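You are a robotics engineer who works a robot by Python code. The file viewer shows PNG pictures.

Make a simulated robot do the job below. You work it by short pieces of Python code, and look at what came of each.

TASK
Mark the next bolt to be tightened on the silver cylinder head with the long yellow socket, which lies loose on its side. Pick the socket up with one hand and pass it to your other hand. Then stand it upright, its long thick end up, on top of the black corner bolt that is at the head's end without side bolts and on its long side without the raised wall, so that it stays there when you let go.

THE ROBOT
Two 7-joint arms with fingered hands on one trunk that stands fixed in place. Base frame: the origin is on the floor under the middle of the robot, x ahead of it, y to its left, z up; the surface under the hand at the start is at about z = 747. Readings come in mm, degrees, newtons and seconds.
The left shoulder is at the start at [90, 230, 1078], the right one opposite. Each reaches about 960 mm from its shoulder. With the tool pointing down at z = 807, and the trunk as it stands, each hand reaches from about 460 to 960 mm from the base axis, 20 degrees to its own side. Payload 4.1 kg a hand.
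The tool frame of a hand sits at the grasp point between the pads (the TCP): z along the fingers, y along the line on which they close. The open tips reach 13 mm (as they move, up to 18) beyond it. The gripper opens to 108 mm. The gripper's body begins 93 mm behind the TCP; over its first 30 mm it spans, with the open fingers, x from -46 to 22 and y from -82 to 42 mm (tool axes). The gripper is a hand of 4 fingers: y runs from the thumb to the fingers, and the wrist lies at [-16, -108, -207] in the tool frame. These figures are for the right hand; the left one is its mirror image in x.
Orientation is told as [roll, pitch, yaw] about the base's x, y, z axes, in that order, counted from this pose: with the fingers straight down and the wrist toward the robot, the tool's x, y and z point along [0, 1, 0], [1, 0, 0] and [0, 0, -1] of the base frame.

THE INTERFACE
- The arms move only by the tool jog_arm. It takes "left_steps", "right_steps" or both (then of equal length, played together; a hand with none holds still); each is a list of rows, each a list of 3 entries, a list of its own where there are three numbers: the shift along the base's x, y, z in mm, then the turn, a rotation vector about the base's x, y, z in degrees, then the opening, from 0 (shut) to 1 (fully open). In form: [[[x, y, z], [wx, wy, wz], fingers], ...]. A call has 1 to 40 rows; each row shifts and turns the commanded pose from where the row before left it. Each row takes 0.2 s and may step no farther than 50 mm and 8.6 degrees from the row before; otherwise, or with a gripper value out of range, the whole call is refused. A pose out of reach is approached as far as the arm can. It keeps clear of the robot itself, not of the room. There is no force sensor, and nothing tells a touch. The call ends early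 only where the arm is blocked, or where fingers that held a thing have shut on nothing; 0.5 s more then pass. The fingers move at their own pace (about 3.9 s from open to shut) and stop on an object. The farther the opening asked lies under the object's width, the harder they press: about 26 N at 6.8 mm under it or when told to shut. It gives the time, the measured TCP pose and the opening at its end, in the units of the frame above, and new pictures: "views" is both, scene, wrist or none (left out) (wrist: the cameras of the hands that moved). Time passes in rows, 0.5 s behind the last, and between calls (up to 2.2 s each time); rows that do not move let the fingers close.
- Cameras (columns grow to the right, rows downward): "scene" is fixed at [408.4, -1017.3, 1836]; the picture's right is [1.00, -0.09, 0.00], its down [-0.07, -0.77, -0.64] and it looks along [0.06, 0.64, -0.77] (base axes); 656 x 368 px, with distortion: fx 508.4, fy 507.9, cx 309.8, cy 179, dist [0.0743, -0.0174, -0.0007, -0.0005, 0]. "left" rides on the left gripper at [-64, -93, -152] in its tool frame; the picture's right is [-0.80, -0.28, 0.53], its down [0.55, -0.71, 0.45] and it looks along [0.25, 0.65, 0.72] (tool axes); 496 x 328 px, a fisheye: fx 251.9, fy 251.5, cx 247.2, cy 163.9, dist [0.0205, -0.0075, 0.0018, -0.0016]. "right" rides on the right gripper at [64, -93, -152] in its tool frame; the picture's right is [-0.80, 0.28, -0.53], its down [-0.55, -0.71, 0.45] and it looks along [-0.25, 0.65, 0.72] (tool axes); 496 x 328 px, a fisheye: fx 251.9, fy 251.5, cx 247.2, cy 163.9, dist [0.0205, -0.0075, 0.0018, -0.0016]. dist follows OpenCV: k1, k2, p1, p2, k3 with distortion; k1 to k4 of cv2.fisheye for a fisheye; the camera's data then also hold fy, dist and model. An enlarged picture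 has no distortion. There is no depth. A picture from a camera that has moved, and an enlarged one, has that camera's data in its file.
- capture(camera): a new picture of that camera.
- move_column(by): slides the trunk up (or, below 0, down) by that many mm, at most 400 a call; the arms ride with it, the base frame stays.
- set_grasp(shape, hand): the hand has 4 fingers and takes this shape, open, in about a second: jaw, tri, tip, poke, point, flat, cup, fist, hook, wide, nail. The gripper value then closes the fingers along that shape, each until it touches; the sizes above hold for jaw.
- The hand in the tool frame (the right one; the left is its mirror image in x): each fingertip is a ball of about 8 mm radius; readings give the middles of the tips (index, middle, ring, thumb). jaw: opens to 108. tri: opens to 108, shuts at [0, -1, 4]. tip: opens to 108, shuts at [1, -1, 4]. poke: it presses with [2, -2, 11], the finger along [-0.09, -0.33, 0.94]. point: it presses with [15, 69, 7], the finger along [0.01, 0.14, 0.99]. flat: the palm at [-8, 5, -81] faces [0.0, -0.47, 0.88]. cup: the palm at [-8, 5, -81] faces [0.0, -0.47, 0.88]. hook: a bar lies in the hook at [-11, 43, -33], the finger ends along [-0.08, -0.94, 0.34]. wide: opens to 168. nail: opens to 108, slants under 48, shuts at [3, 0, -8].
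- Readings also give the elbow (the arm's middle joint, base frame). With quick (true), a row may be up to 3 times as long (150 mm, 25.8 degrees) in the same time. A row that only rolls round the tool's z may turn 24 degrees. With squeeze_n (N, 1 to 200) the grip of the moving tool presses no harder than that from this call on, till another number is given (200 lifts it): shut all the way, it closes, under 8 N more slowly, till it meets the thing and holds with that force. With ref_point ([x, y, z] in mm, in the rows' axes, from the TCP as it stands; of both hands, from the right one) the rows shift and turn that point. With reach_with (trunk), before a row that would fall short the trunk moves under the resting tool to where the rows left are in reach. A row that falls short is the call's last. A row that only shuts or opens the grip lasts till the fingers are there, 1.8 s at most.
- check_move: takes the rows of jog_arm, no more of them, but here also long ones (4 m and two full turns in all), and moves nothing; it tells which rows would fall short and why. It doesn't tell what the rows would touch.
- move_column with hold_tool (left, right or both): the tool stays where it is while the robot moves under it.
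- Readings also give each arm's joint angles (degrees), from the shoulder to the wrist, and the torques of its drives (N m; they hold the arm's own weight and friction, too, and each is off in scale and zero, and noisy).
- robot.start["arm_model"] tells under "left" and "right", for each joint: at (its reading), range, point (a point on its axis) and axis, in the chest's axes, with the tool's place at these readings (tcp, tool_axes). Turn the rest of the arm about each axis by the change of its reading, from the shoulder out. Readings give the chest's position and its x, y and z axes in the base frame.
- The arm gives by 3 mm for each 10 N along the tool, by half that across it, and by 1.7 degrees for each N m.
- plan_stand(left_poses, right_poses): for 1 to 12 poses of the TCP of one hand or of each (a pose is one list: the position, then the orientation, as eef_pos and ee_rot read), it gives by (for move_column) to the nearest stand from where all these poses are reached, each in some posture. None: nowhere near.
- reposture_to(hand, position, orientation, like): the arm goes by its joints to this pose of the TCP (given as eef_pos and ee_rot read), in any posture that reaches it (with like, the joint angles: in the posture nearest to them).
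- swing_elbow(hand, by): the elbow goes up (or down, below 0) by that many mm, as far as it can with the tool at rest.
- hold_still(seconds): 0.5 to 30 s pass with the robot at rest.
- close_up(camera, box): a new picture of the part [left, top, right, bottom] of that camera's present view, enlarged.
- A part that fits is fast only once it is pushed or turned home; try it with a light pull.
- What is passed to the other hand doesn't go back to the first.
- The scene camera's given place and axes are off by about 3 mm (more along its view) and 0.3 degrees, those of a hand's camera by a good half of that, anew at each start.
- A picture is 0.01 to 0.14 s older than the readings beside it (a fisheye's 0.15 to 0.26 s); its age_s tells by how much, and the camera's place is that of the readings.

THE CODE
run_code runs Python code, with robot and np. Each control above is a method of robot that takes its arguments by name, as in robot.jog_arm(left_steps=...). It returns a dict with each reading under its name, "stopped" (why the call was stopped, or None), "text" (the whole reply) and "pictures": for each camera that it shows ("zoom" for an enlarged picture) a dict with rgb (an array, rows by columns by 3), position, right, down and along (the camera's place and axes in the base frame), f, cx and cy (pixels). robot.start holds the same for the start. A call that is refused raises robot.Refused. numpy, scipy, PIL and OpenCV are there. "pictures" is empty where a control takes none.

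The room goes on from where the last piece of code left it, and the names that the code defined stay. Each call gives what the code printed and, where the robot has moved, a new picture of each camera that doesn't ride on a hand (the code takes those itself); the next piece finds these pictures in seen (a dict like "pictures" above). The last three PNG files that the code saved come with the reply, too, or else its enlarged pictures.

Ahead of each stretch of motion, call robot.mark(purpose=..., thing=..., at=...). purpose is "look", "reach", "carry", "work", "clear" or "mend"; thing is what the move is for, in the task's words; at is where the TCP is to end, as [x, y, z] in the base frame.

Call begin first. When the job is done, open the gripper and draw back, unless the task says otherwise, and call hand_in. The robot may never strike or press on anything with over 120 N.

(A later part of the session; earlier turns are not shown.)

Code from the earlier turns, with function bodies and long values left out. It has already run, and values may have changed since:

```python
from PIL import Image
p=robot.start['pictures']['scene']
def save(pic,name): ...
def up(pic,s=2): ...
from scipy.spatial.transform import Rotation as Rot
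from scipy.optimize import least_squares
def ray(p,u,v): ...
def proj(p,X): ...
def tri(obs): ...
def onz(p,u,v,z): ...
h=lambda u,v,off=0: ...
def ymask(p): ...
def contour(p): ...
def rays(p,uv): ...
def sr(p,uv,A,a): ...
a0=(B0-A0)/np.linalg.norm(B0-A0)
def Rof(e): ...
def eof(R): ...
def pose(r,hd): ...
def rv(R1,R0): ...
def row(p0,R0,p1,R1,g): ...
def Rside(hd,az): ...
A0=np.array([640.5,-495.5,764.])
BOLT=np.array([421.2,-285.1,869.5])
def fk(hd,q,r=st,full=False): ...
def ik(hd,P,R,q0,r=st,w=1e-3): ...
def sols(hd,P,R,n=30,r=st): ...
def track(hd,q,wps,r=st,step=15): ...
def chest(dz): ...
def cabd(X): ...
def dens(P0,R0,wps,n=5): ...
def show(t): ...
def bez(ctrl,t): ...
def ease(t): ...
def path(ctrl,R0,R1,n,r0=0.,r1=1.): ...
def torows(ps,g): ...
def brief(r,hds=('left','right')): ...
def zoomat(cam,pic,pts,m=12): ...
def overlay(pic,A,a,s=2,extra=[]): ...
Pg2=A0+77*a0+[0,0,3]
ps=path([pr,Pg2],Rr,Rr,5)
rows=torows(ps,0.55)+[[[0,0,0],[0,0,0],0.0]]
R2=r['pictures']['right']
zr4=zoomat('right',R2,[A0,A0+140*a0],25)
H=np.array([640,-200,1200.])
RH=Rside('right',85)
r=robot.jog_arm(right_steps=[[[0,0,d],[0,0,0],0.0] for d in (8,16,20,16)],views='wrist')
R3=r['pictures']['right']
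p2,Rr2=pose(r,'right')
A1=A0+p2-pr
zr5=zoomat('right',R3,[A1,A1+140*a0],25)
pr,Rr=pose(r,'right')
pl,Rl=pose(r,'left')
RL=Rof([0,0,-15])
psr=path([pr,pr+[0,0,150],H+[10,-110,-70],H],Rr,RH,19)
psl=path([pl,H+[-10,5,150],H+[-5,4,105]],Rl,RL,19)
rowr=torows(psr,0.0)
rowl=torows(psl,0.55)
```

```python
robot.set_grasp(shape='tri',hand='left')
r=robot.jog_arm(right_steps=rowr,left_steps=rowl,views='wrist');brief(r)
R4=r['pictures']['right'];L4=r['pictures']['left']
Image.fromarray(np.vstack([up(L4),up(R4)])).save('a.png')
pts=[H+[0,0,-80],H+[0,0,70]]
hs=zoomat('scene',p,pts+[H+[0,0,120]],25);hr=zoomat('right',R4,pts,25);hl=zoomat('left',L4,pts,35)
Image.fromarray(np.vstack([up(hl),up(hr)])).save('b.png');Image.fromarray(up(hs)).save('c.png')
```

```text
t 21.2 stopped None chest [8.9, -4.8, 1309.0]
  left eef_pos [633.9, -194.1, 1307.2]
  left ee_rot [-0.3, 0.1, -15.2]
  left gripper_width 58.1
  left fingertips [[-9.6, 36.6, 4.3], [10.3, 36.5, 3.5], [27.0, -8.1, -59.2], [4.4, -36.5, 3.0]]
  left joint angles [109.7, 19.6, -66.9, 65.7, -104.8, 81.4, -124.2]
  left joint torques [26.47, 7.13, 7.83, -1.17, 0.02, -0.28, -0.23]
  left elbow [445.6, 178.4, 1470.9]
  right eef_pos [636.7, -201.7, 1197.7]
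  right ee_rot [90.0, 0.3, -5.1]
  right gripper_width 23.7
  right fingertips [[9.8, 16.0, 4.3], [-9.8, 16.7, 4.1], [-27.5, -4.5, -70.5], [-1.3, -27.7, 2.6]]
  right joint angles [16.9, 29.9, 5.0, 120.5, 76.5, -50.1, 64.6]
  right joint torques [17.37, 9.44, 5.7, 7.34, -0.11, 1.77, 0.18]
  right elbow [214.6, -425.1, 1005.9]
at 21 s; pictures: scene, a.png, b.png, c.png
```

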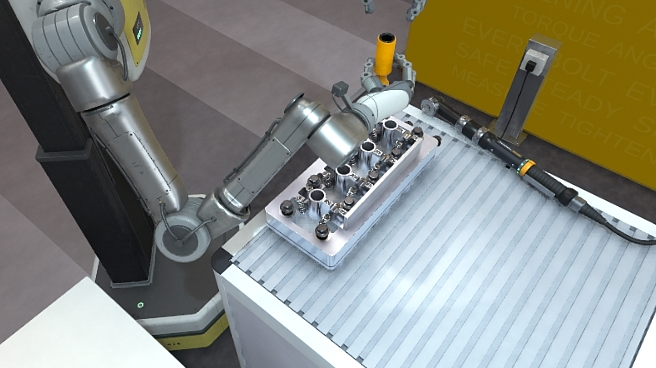

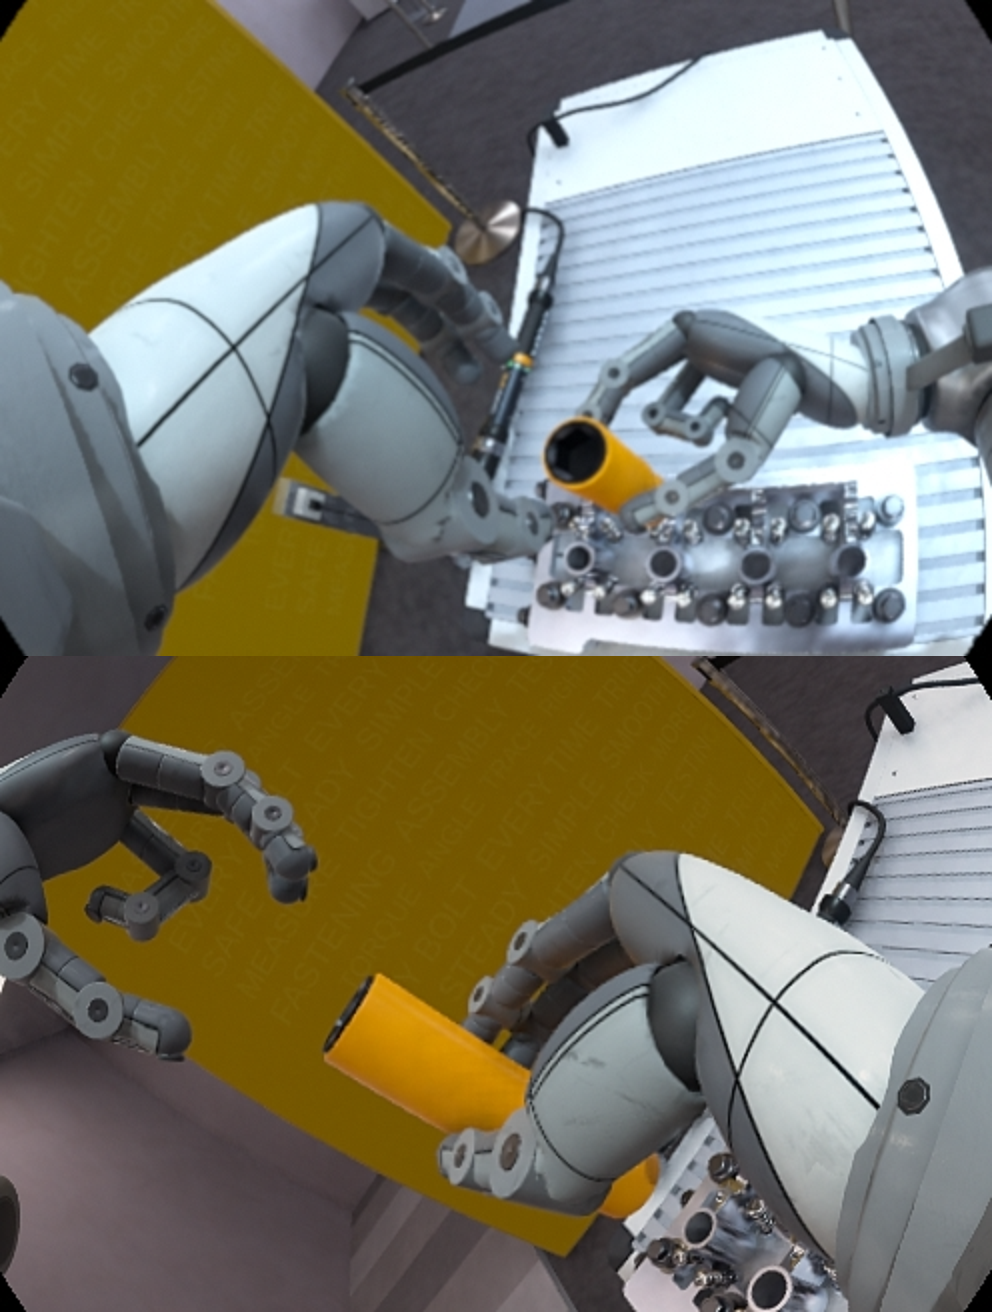

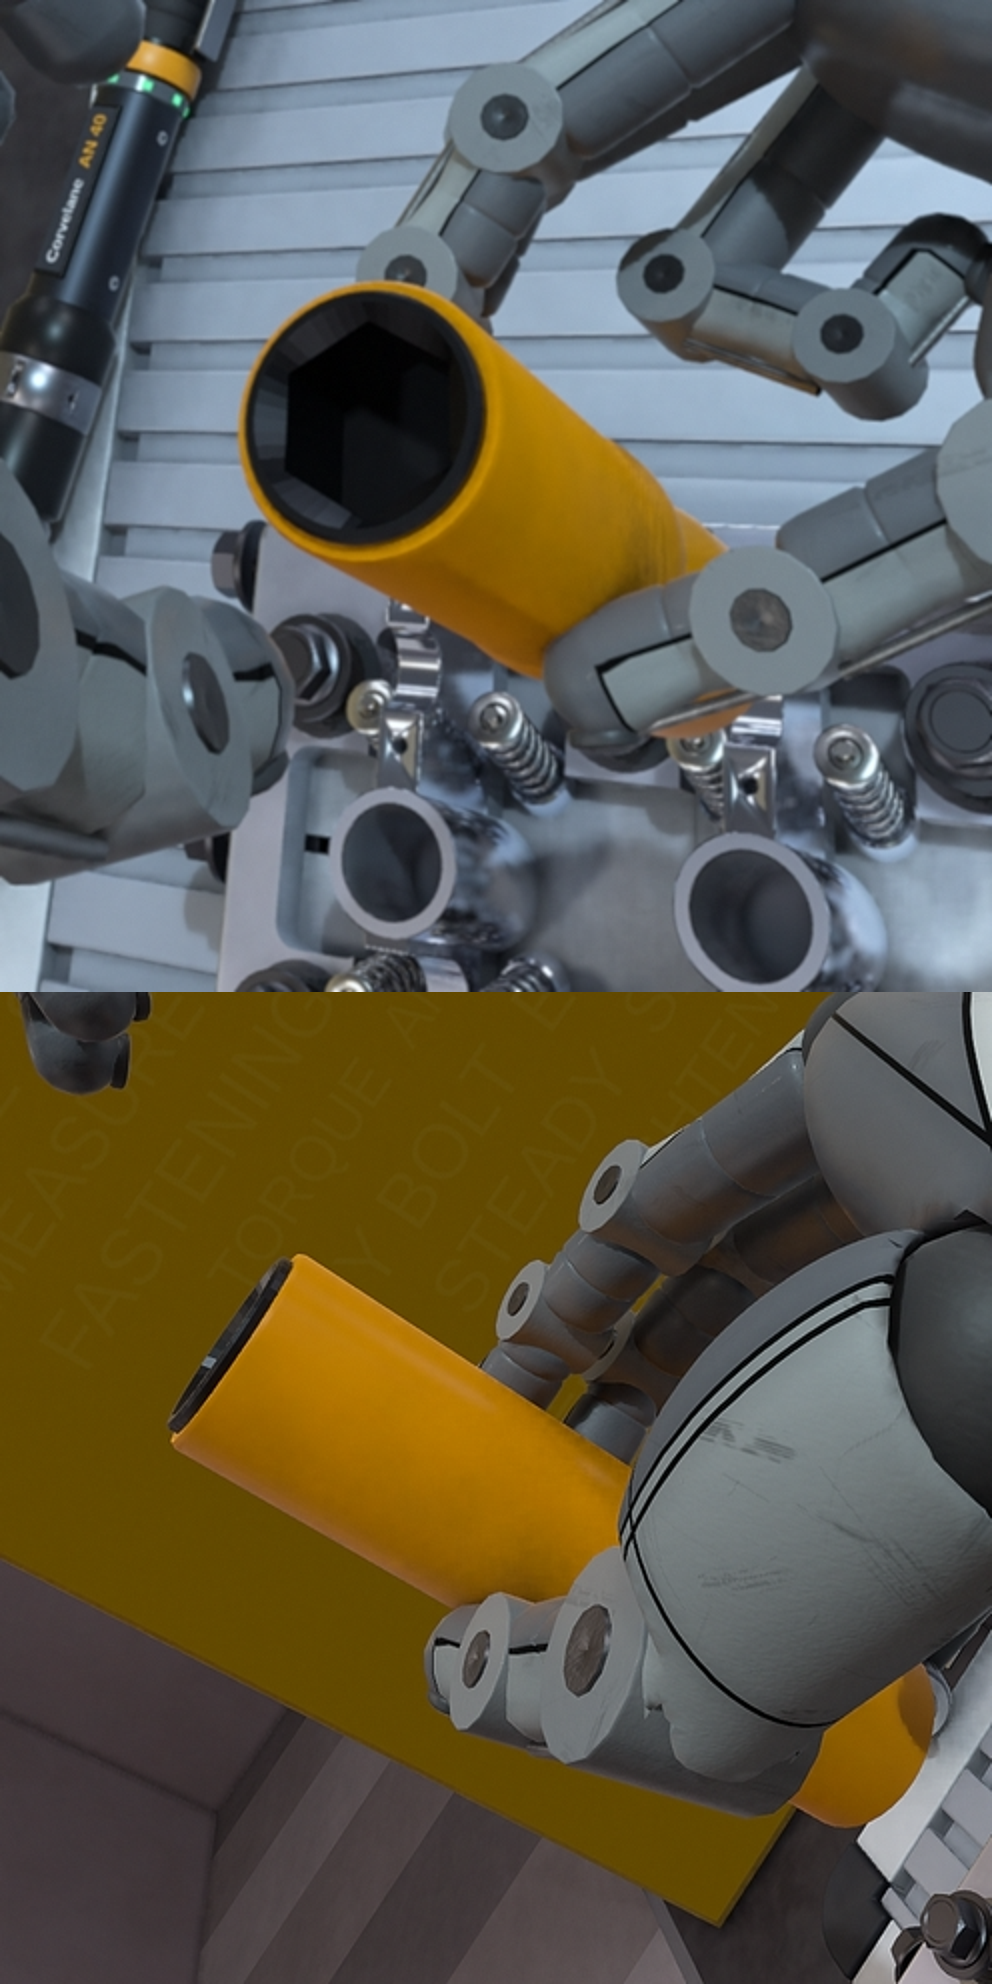

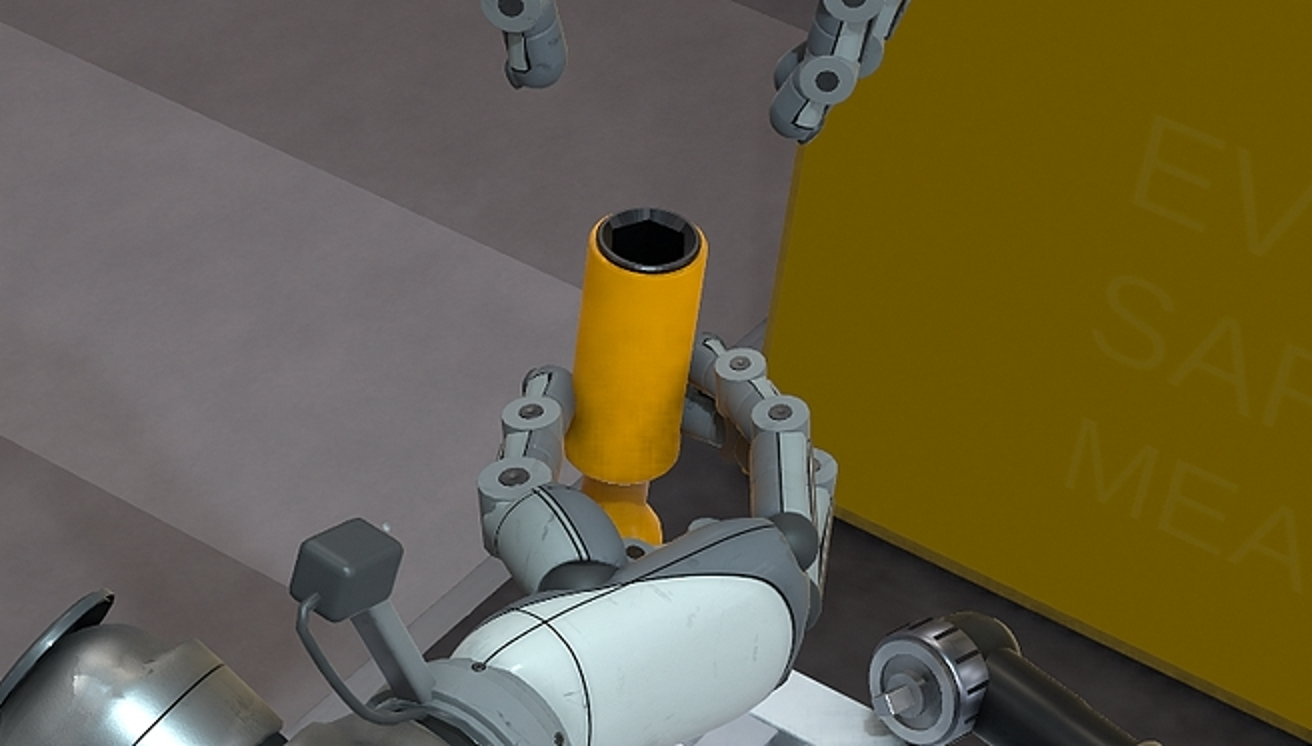

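```python
from scipy.ndimage import map_coordinates,gaussian_filter
def edges(pic,T,a,ds,rad,win=3.0,side=(1,-1)):
    im=pic['rgb'].astype(float);Y=gaussian_filter(im[...,0]-im[...,2],0.7)
    o=pic['position'];n=np.cross(T-o,a);n/=np.linalg.norm(n);out=[]
    for sg in side:
        for d in ds:
            C=T-d*a;rr=np.linspace(rad-win,rad+win,81)
            uv=proj(pic,C+np.outer(sg*rr,n))
            if uv.min()<1 or uv[:,0].max()>Y.shape[1]-2 or uv[:,1].max()>Y.shape[0]-2: continue
            v=map_coordinates(Y,[uv[:,1],uv[:,0]],order=3)
            g=np.gradient(v);k=np.argmin(g)
            if v[:k+1].max()-v[k:].min()<50 or k<4 or k>76: continue
            out.append([*uv[k],sg,d,rad])
    return np.array(out).reshape(-1,5)
def fitplane(pic,E,T,a):
    o=pic['position'];n0=np.cross(T-o,a);n0/=np.linalg.norm(n0)
    def f(x):
        aa=a+x[1]*n0;aa/=np.linalg.norm(aa)
        s,rr=sr(pic,E[:,:2],T+x[0]*n0,aa);return np.abs(rr)-E[:,4]*x[2]
    s=least_squares(f,[0,0,1.],loss='cauchy',f_scale=0.15)
    aa=a+s.x[1]*n0;n=np.cross(T+s.x[0]*n0-o,aa);n/=np.linalg.norm(n)
    print('  n0',n0,'shift %.2f tilt %.2f scale %.3f inl %d/%d'%(s.x[0],np.degrees(s.x[1]),s.x[2],(np.abs(s.fun)<.3).sum(),len(E)))
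    return n
T,e=tri([(hl,*h(364,418)),(hr,*h(230,1344,992)),(hs,*h(648,239))]);print(T,e)
T,e=tri([(hl,*h(364,418)),(hr,*h(230,1344,992))]);print(T,e)
a=np.array([0,-0.06,1.]);a/=np.linalg.norm(a)
for it in range(2):
    N=np.array([fitplane(pic,edges(pic,T,a,np.arange(6,54,1.5),16,5),T,a) for pic in (hl,hr,hs)])
    a=np.linalg.svd(N)[2][-1];a*=np.sign(a[2]);print(np.degrees(a[:2]),np.degrees(N@a))
pr,Rr=pose(r,'right');pl,Rl=pose(r,'left')
print('top in right tool',Rr.T@(T-pr),'axis',Rr.T@a)
tipsL=[pl+Rl@np.array(f) for f in r['left_fingertips']];tipsR=[pr+Rr@np.array(f) for f in r['right_fingertips']]
hr2=zoomat('right',R4,tipsL[:2]+[tipsL[3],T],20)
Image.fromarray(np.vstack([overlay(hl,T-140*a,a,extra=tipsL+tipsR),overlay(hr2,T-140*a,a,extra=tipsL+tipsR)])).save('a.png')
```

```text
[ 632.52 -199.67 1254.74] [0.83 0.1  0.89]
[ 631.88 -199.95 1254.69] [0.28 0.28]
  n0 [ 0.16 -0.99 -0.06] shift 0.04 tilt -2.26 scale 1.074 inl 64/64
  n0 [ 0.82 -0.57 -0.03] shift 0.85 tilt -1.69 scale 1.092 inl 57/58
  n0 [ 0.96 -0.27 -0.02] shift 1.43 tilt -0.83 scale 1.094 inl 64/64
[-0.32 -1.15] [-0.05  0.12 -0.09]
  n0 [ 0.24 -0.97 -0.02] shift 0.02 tilt 0.03 scale 1.073 inl 64/64
  n0 [ 0.82 -0.57 -0.01] shift 0.90 tilt -0.01 scale 1.087 inl 64/64
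  n0 [ 0.96 -0.26  0.  ] shift 1.44 tilt 0.10 scale 1.092 inl 64/64
[-0.25 -1.14] [-0.02  0.06 -0.04]
top in right tool [56.97 -5.25  1.31] axis [ 1.   -0.01 -0.02]
at 21 s; pictures: a.png
```

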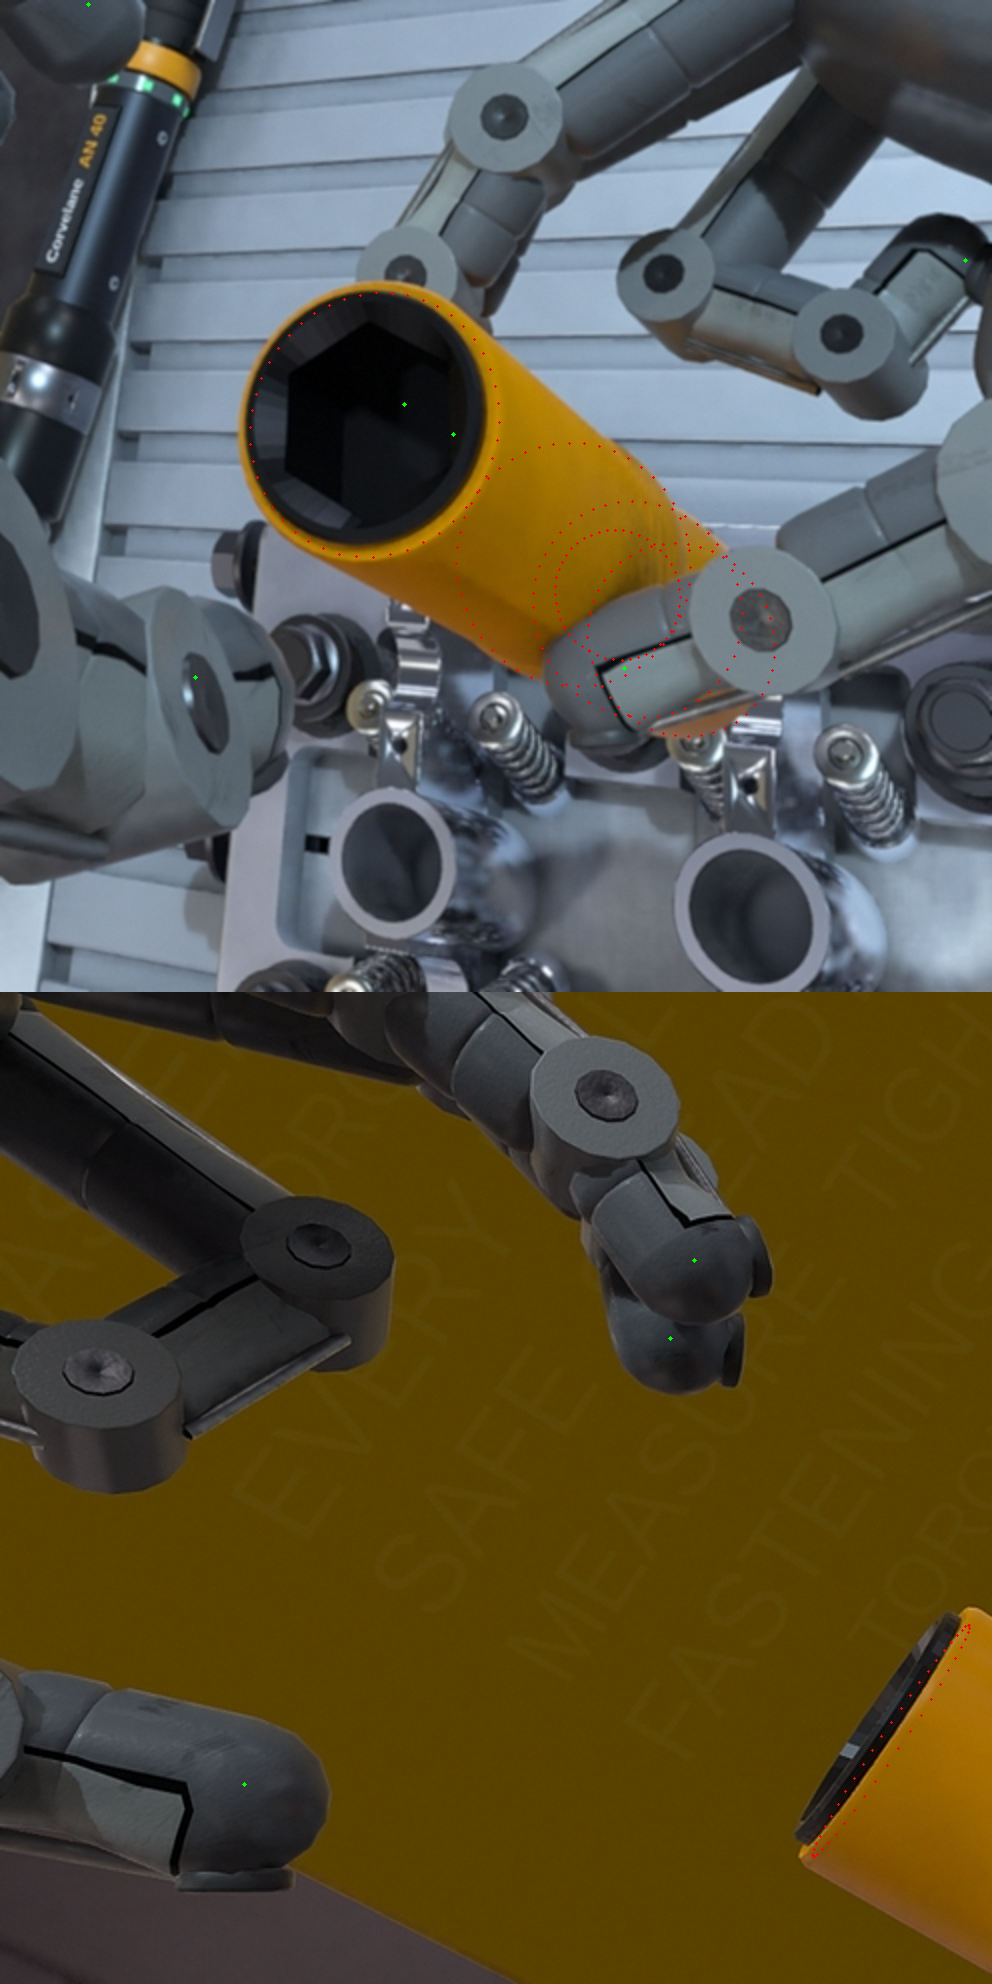

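```python
T=np.array([632.7,-200.0,1254.7])
RLg=Rot.from_rotvec(np.cross([0,0,1],a)).as_matrix()@RL
PLg=T-16*a-RLg@np.array([0.7,-2,0])
robot.mark(purpose='reach',thing='long yellow socket, passed to the left hand',at=PLg.tolist())
rows=torows(path([pl,PLg+35*a,PLg],Rl,RLg,6),0.55)
r=robot.jog_arm(left_steps=rows,views='wrist');brief(r)
pl,Rl=pose(r,'left');print(PLg,'top in left tool',Rl.T@(T-pl))
L5=r['pictures']['left'];R5=robot.capture(camera='right')['pictures']['right']
hr=zoomat('right',R5,[T+[30,0,20],T+[-30,0,20],T-[0,0,70]],25);hs=zoomat('scene',p,[T+[0,0,30],T-[0,0,100]],20)
Image.fromarray(up(hr)).save('a.png');save(hs,'b.png')
```

```text
max step 15.5 0.3
t 22.9 stopped None chest [9.1, -5.0, 1309.0]
  left eef_pos [631.8, -201.0, 1237.8]
  left ee_rot [1.5, 0.1, -15.3]
  left gripper_width 58.1
  left fingertips [[-9.6, 36.6, 4.3], [10.3, 36.5, 3.5], [27.0, -8.1, -59.2], [4.4, -36.5, 3.0]]
  left joint angles [106.2, 17.2, -71.0, 68.3, -108.6, 78.5, -120.0]
  left joint torques [26.38, 7.86, 8.02, -0.93, -0.14, -0.11, -0.25]
  left elbow [453.0, 167.2, 1436.2]
  right eef_pos [636.9, -201.9, 1197.6]
  right ee_rot [90.0, 0.3, -5.1]
  right gripper_width 23.7
  right fingertips [[9.8, 16.0, 4.3], [-9.8, 16.7, 4.1], [-27.5, -4.5, -70.5], [-1.3, -27.7, 2.6]]
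  right joint angles [16.9, 29.9, 5.0, 120.6, 76.5, -50.1, 64.6]
  right joint torques [16.61, 9.15, 5.61, 7.02, -0.09, 1.86, -0.01]
  right elbow [214.6, -425.1, 1005.9]
[ 634.52 -200.88 1238.69] top in left tool [  1.64   0.57 -16.86]
at 23 s; pictures: scene, a.png, b.png
```

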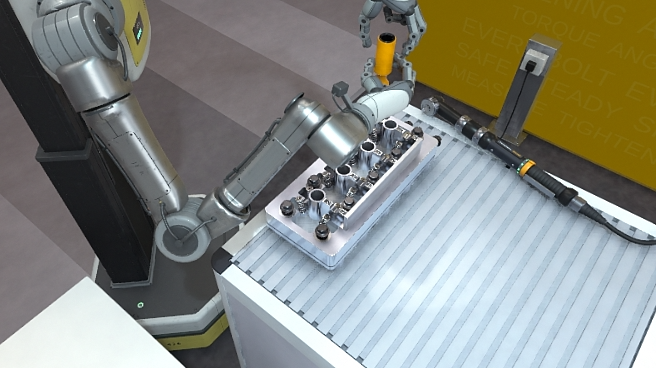

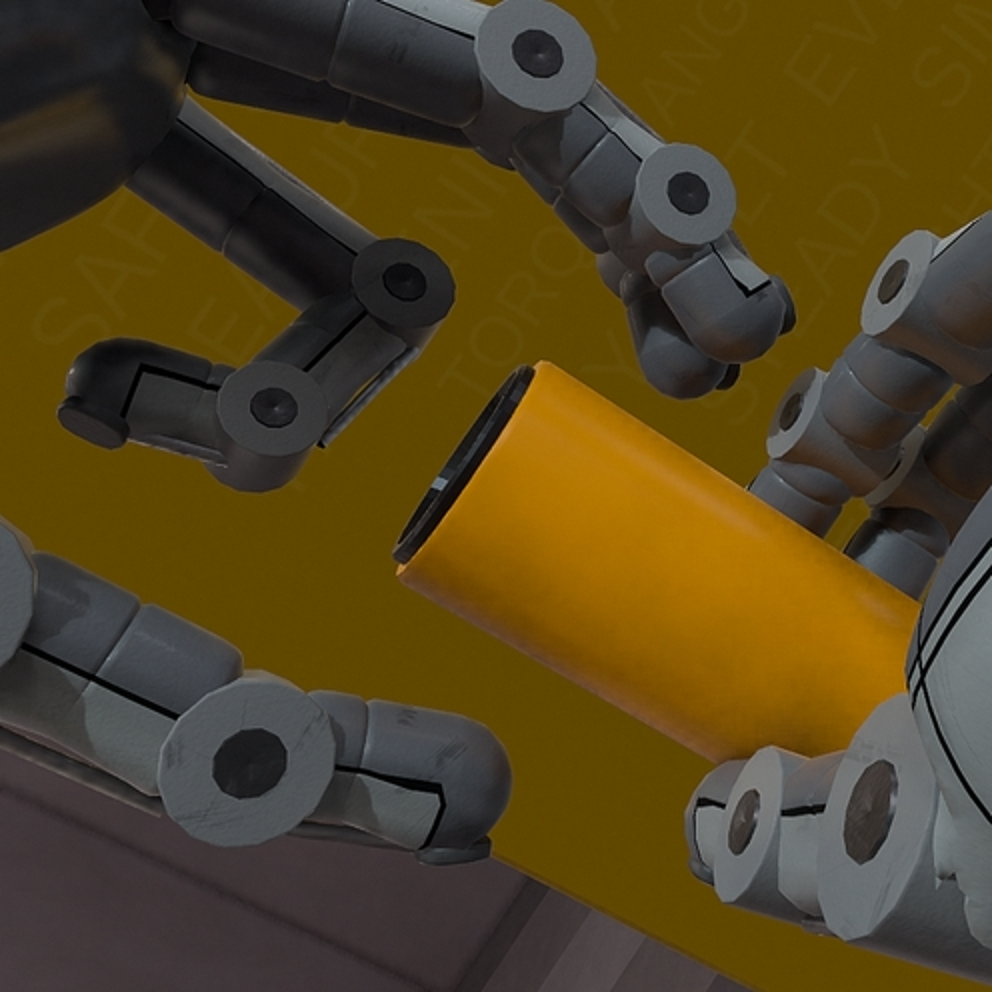

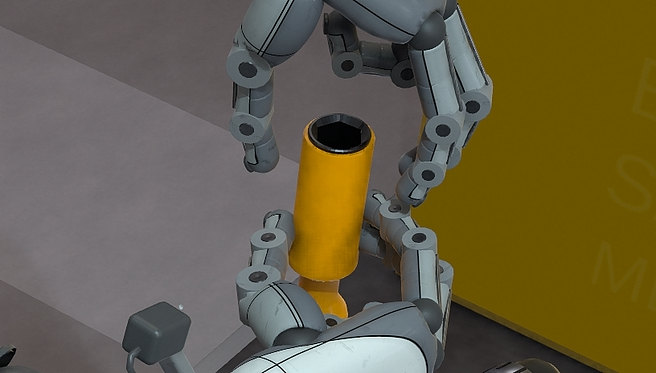

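```python
r=robot.jog_arm(left_steps=[[[2,0,0],[0,0,0],0.0],[[0,0,0],[0,0,0],0.0]],views='wrist');brief(r)
L6=r['pictures']['left'];R6=robot.capture(camera='right')['pictures']['right']
hr=zoomat('right',R6,[T+[30,0,20],T+[-30,0,20],T-[0,0,70]],25);hs=zoomat('scene',p,[T+[0,0,30],T-[0,0,100]],20);hl=zoomat('left',L6,[T,T-[0,0,140]],45)
Image.fromarray(up(hr)).save('a.png');save(hs,'b.png');Image.fromarray(up(hl)).save('c.png')
```

```text
t 23.8 stopped None chest [8.9, -5.1, 1309.0]
  left eef_pos [634.9, -201.7, 1238.7]
  left ee_rot [1.5, 0.1, -15.3]
  left gripper_width 41.1
  left fingertips [[-9.5, 26.4, 3.4], [9.7, 27.2, 4.2], [27.0, -8.1, -59.2], [1.8, -28.9, 2.9]]
  left joint angles [106.2, 17.2, -71.0, 67.9, -108.5, 78.4, -120.4]
  left joint torques [26.12, 7.97, 8.24, -1.08, -0.12, -0.15, -0.24]
  left elbow [456.2, 168.0, 1438.2]
  right eef_pos [636.7, -202.0, 1197.7]
  right ee_rot [90.0, 0.3, -5.1]
  right gripper_width 23.8
  right fingertips [[9.8, 16.0, 4.3], [-9.8, 16.7, 4.1], [-27.5, -4.5, -70.5], [-1.3, -27.7, 2.6]]
  right joint angles [16.9, 29.9, 5.0, 120.5, 76.5, -50.1, 64.6]
  right joint torques [16.71, 9.49, 5.77, 7.13, -0.15, 1.87, 0.1]
  right elbow [214.6, -425.1, 1005.9]
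at 24 s; pictures: scene, a.png, b.png, c.png
```

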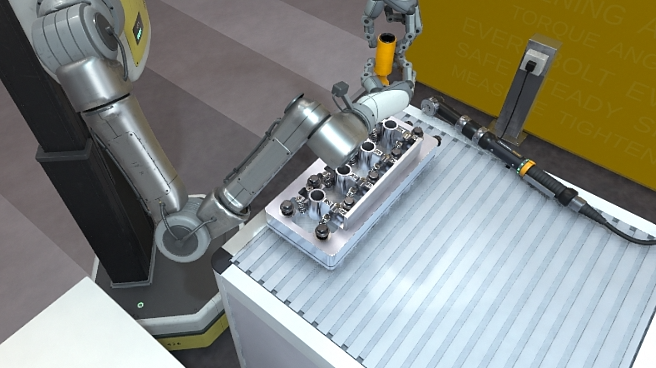

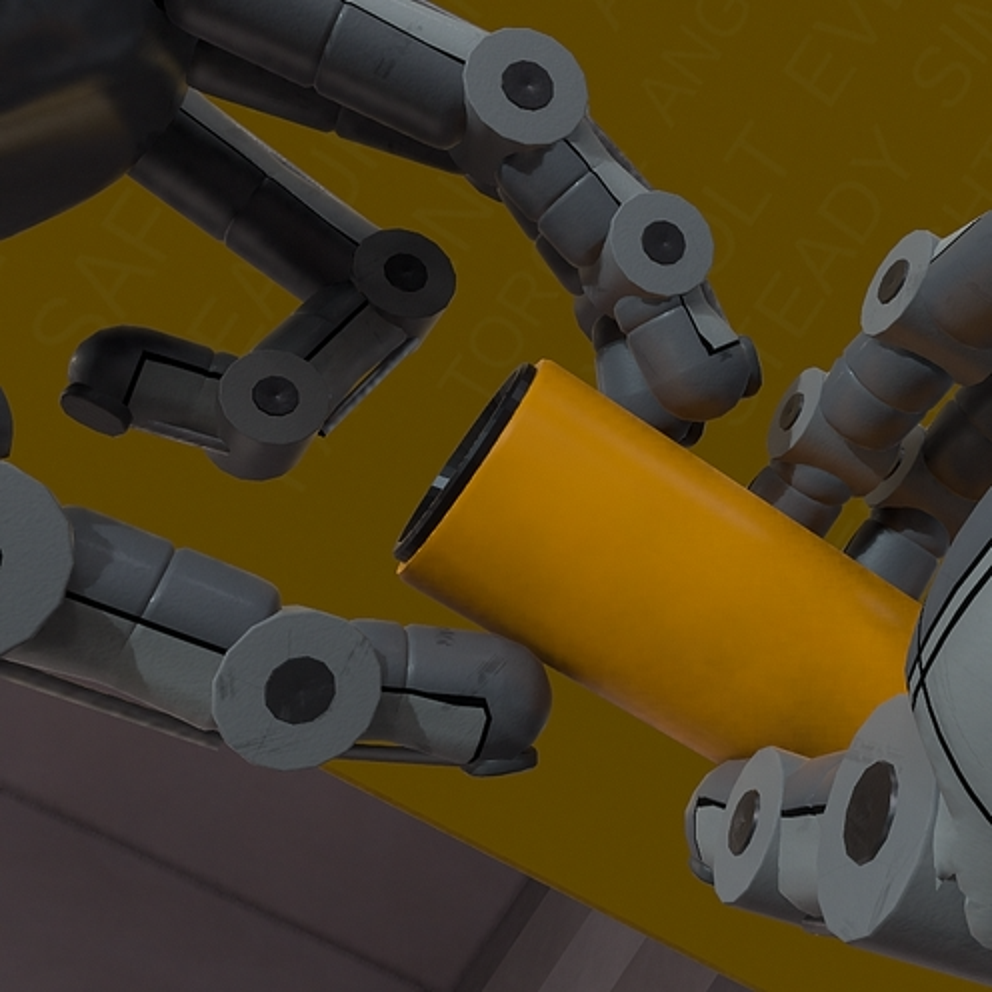

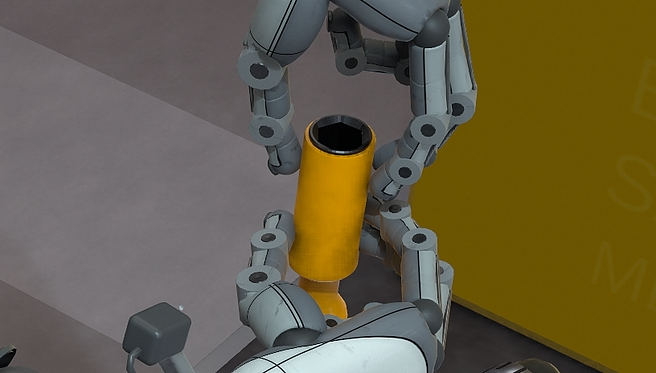

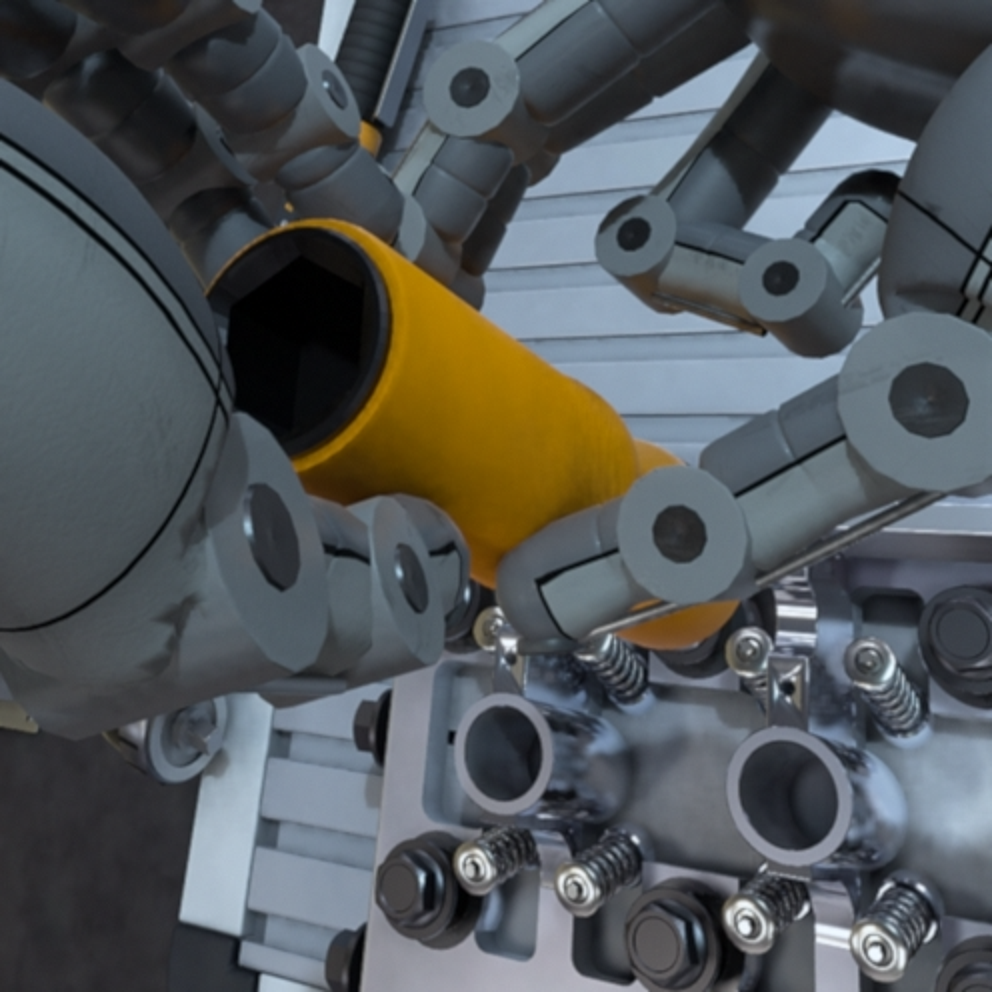

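```python
r=robot.hold_still(seconds=0.6);brief(r)
hr=zoomat('right',R6,[T+[30,0,20],T+[-30,0,20],T-[0,0,70]],25);hs=zoomat('scene',p,[T+[0,0,30],T-[0,0,100]],20);hl=zoomat('left',L6,[T,T-[0,0,140]],45)
Image.fromarray(np.hstack([hr['rgb'],hl['rgb']])).save('a.png');save(hs,'b.png')
```

```text
t 24.7 stopped None chest [9.0, -5.0, 1309.0]
  left eef_pos [635.3, -201.6, 1238.8]
  left ee_rot [1.5, 0.1, -15.3]
  left gripper_width 26.2
  left fingertips [[-9.8, 19.0, 5.2], [10.1, 17.3, 5.2], [26.7, -7.2, -60.5], [1.2, -27.3, 3.1]]
  left joint angles [106.2, 17.2, -71.0, 67.9, -108.5, 78.4, -120.4]
  left joint torques [25.45, 7.58, 7.85, -0.72, 0.08, -0.19, -0.16]
  left elbow [456.2, 168.0, 1438.2]
  right eef_pos [636.7, -202.0, 1197.6]
  right ee_rot [90.0, 0.2, -5.1]
  right gripper_width 23.9
  right fingertips [[8.5, 16.6, 3.8], [-9.8, 16.7, 4.1], [-27.5, -4.5, -70.5], [-1.3, -27.7, 2.6]]
  right joint angles [16.8, 29.9, 5.0, 120.6, 76.5, -50.1, 64.5]
  right joint torques [17.45, 9.65, 5.41, 6.46, -0.09, 2.01, 0.07]
  right elbow [214.6, -425.1, 1005.9]
at 25 s; pictures: scene, a.png, b.png
```

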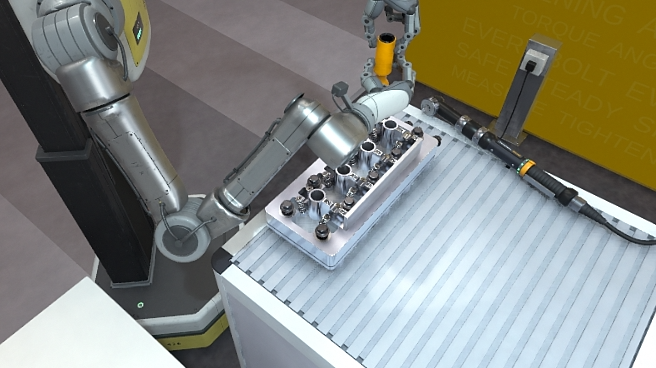

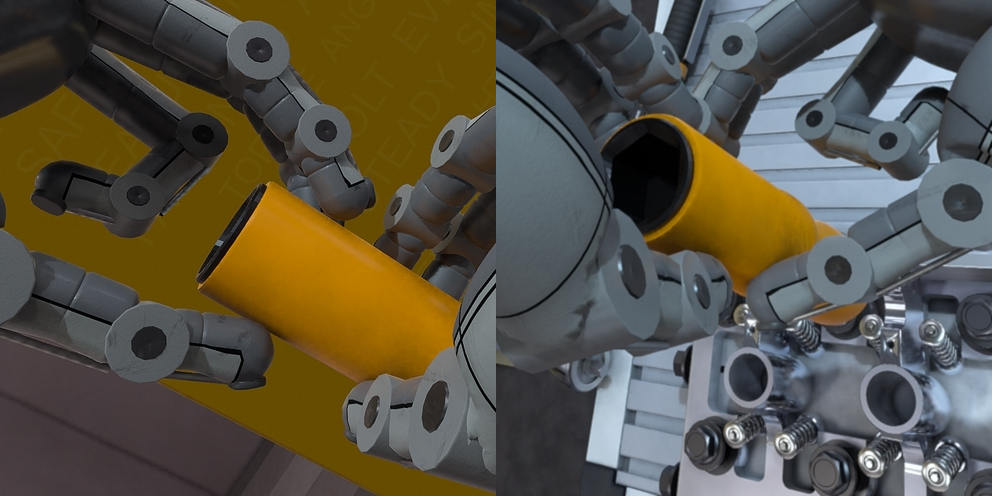

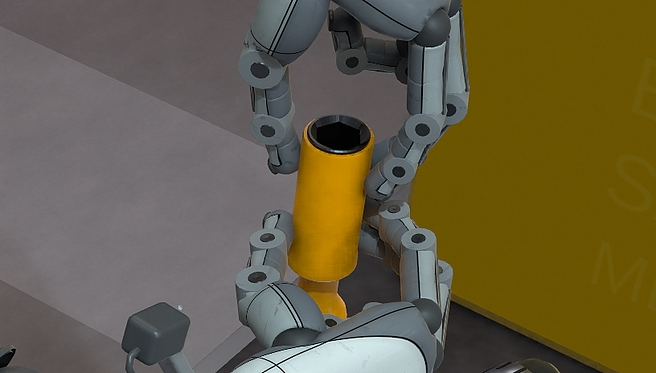

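```python
pr,Rr=pose(r,'right')
def segd(a0_,a1,b0,b1):
    t=np.linspace(0,1,60)[:,None];A=a0_+(a1-a0_)*t;B=b0+(b1-b0)*np.linspace(0,1,200)[:,None]
    return np.linalg.norm(A[:,None]-B[None],axis=2).min()
for Pk,az in (([646,-400,1116.],85),([690,-420,1110.],85),([720,-440,1100.],80),([720,-460,1150.],80)):
    t=track('right',r['right_joint angles'],[(pr-70*Rr[:,2]+[5,0,-10],Rr),(np.array(Pk),Rside('right',az))],r);show(t)
    x=t[-1];print(' view',segd(x[7:10],x[10:13],p['position'],BOLT),'left hand',segd(x[7:10],x[10:13],BOLT+[0,0,124],BOLT+[-100,44,331]),segd(x[7:10],np.array([85,-230,1335.]),BOLT+[0,0,124],BOLT+[-106,-38,276]))
```

```text
[  15.   35.   12.  113.   91.  -53.   53.  202. -457. 1018.  509. -468. 1172.] cab 161
[  16.   38.   22.   88.  108.  -67.   29.  205. -476. 1034.  520. -597. 1100.] cab 160
 view 89.36990534664096 left hand 256.74241157198867 166.0841980736476
[  15.   35.   12.  113.   91.  -53.   53.  202. -457. 1018.  509. -468. 1172.] cab 161
[  24.   39.   21.   74.  108.  -70.   23.  253. -474. 1060.  564. -617. 1094.] cab 203
 view 81.50034592764843 left hand 241.15667648679505 136.65507894449522
[  15.   35.   12.  113.   91.  -53.   53.  202. -457. 1018.  509. -468. 1172.] cab 161
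[  27.   38.   21.   68.  106.  -68.   20.  271. -470. 1068.  577. -625. 1084.] cab 221
 view 76.69624860517243 left hand 230.14315462999707 124.65263730370626
[  15.   35.   12.  113.   91.  -53.   53.  202. -457. 1018.  509. -468. 1172.] cab 161
[  29.   42.   22.   69.  106.  -69.   25.  276. -486. 1089.  577. -645. 1134.] cab 227
 view 70.7314936476704 left hand 242.55733013354913 130.64996735996783
at 25 s; pictures: none, as the robot has not moved
```

```python
Pk=np.array([660,-405,1110.])
robot.mark(purpose='clear',thing='long yellow socket, passed to the left hand',at=Pk.tolist())
rows=[[[0,0,0],[0,0,0],0.52]]+torows(path([pr,pr-70*Rr[:,2]+[0,0,-15]],Rr,Rr,5),0.8)
r=robot.jog_arm(right_steps=rows,views='wrist');brief(r)
R7=r['pictures']['right'];L7=robot.capture(camera='left')['pictures']['left']
hr=zoomat('right',R7,[T,T-[0,0,140]],25);hs=zoomat('scene',p,[T+[0,0,10],T-[0,0,140]],12);hl=zoomat('left',L7,[T,T-[0,0,140]],35)
Image.fromarray(up(hr)).save('a.png');Image.fromarray(up(hs)).save('b.png');Image.fromarray(up(hl)).save('c.png')
```

```text
max step 19.8 0.0
t 27.6 stopped None chest [8.9, -6.3, 1309.3]
  left eef_pos [635.6, -201.3, 1237.7]
  left ee_rot [1.5, 0.1, -15.3]
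  left gripper_width 24.1
  left fingertips [[-10.5, 18.6, 4.3], [9.9, 16.9, 4.0], [26.9, -4.0, -71.1], [1.3, -25.5, 2.1]]
  left joint angles [106.1, 17.2, -71.0, 68.0, -108.6, 78.3, -120.3]
  left joint torques [27.88, 8.95, 9.28, -1.38, -0.19, -0.32, -0.19]
  left elbow [458.1, 167.3, 1436.8]
  right eef_pos [632.2, -271.5, 1183.9]
  right ee_rot [90.0, 0.3, -5.1]
  right gripper_width 88.2
  right fingertips [[10.2, 51.7, 4.6], [-9.0, 51.6, 5.2], [-26.7, -7.6, -59.4], [-5.9, -50.2, 3.4]]
  right joint angles [13.8, 34.6, 12.3, 115.1, 90.5, -52.6, 54.3]
  right joint torques [14.92, 12.18, 4.97, 6.24, -0.15, 0.99, -0.03]
  right elbow [190.5, -456.4, 1015.5]
at 28 s; pictures: scene, a.png, b.png, c.png
```

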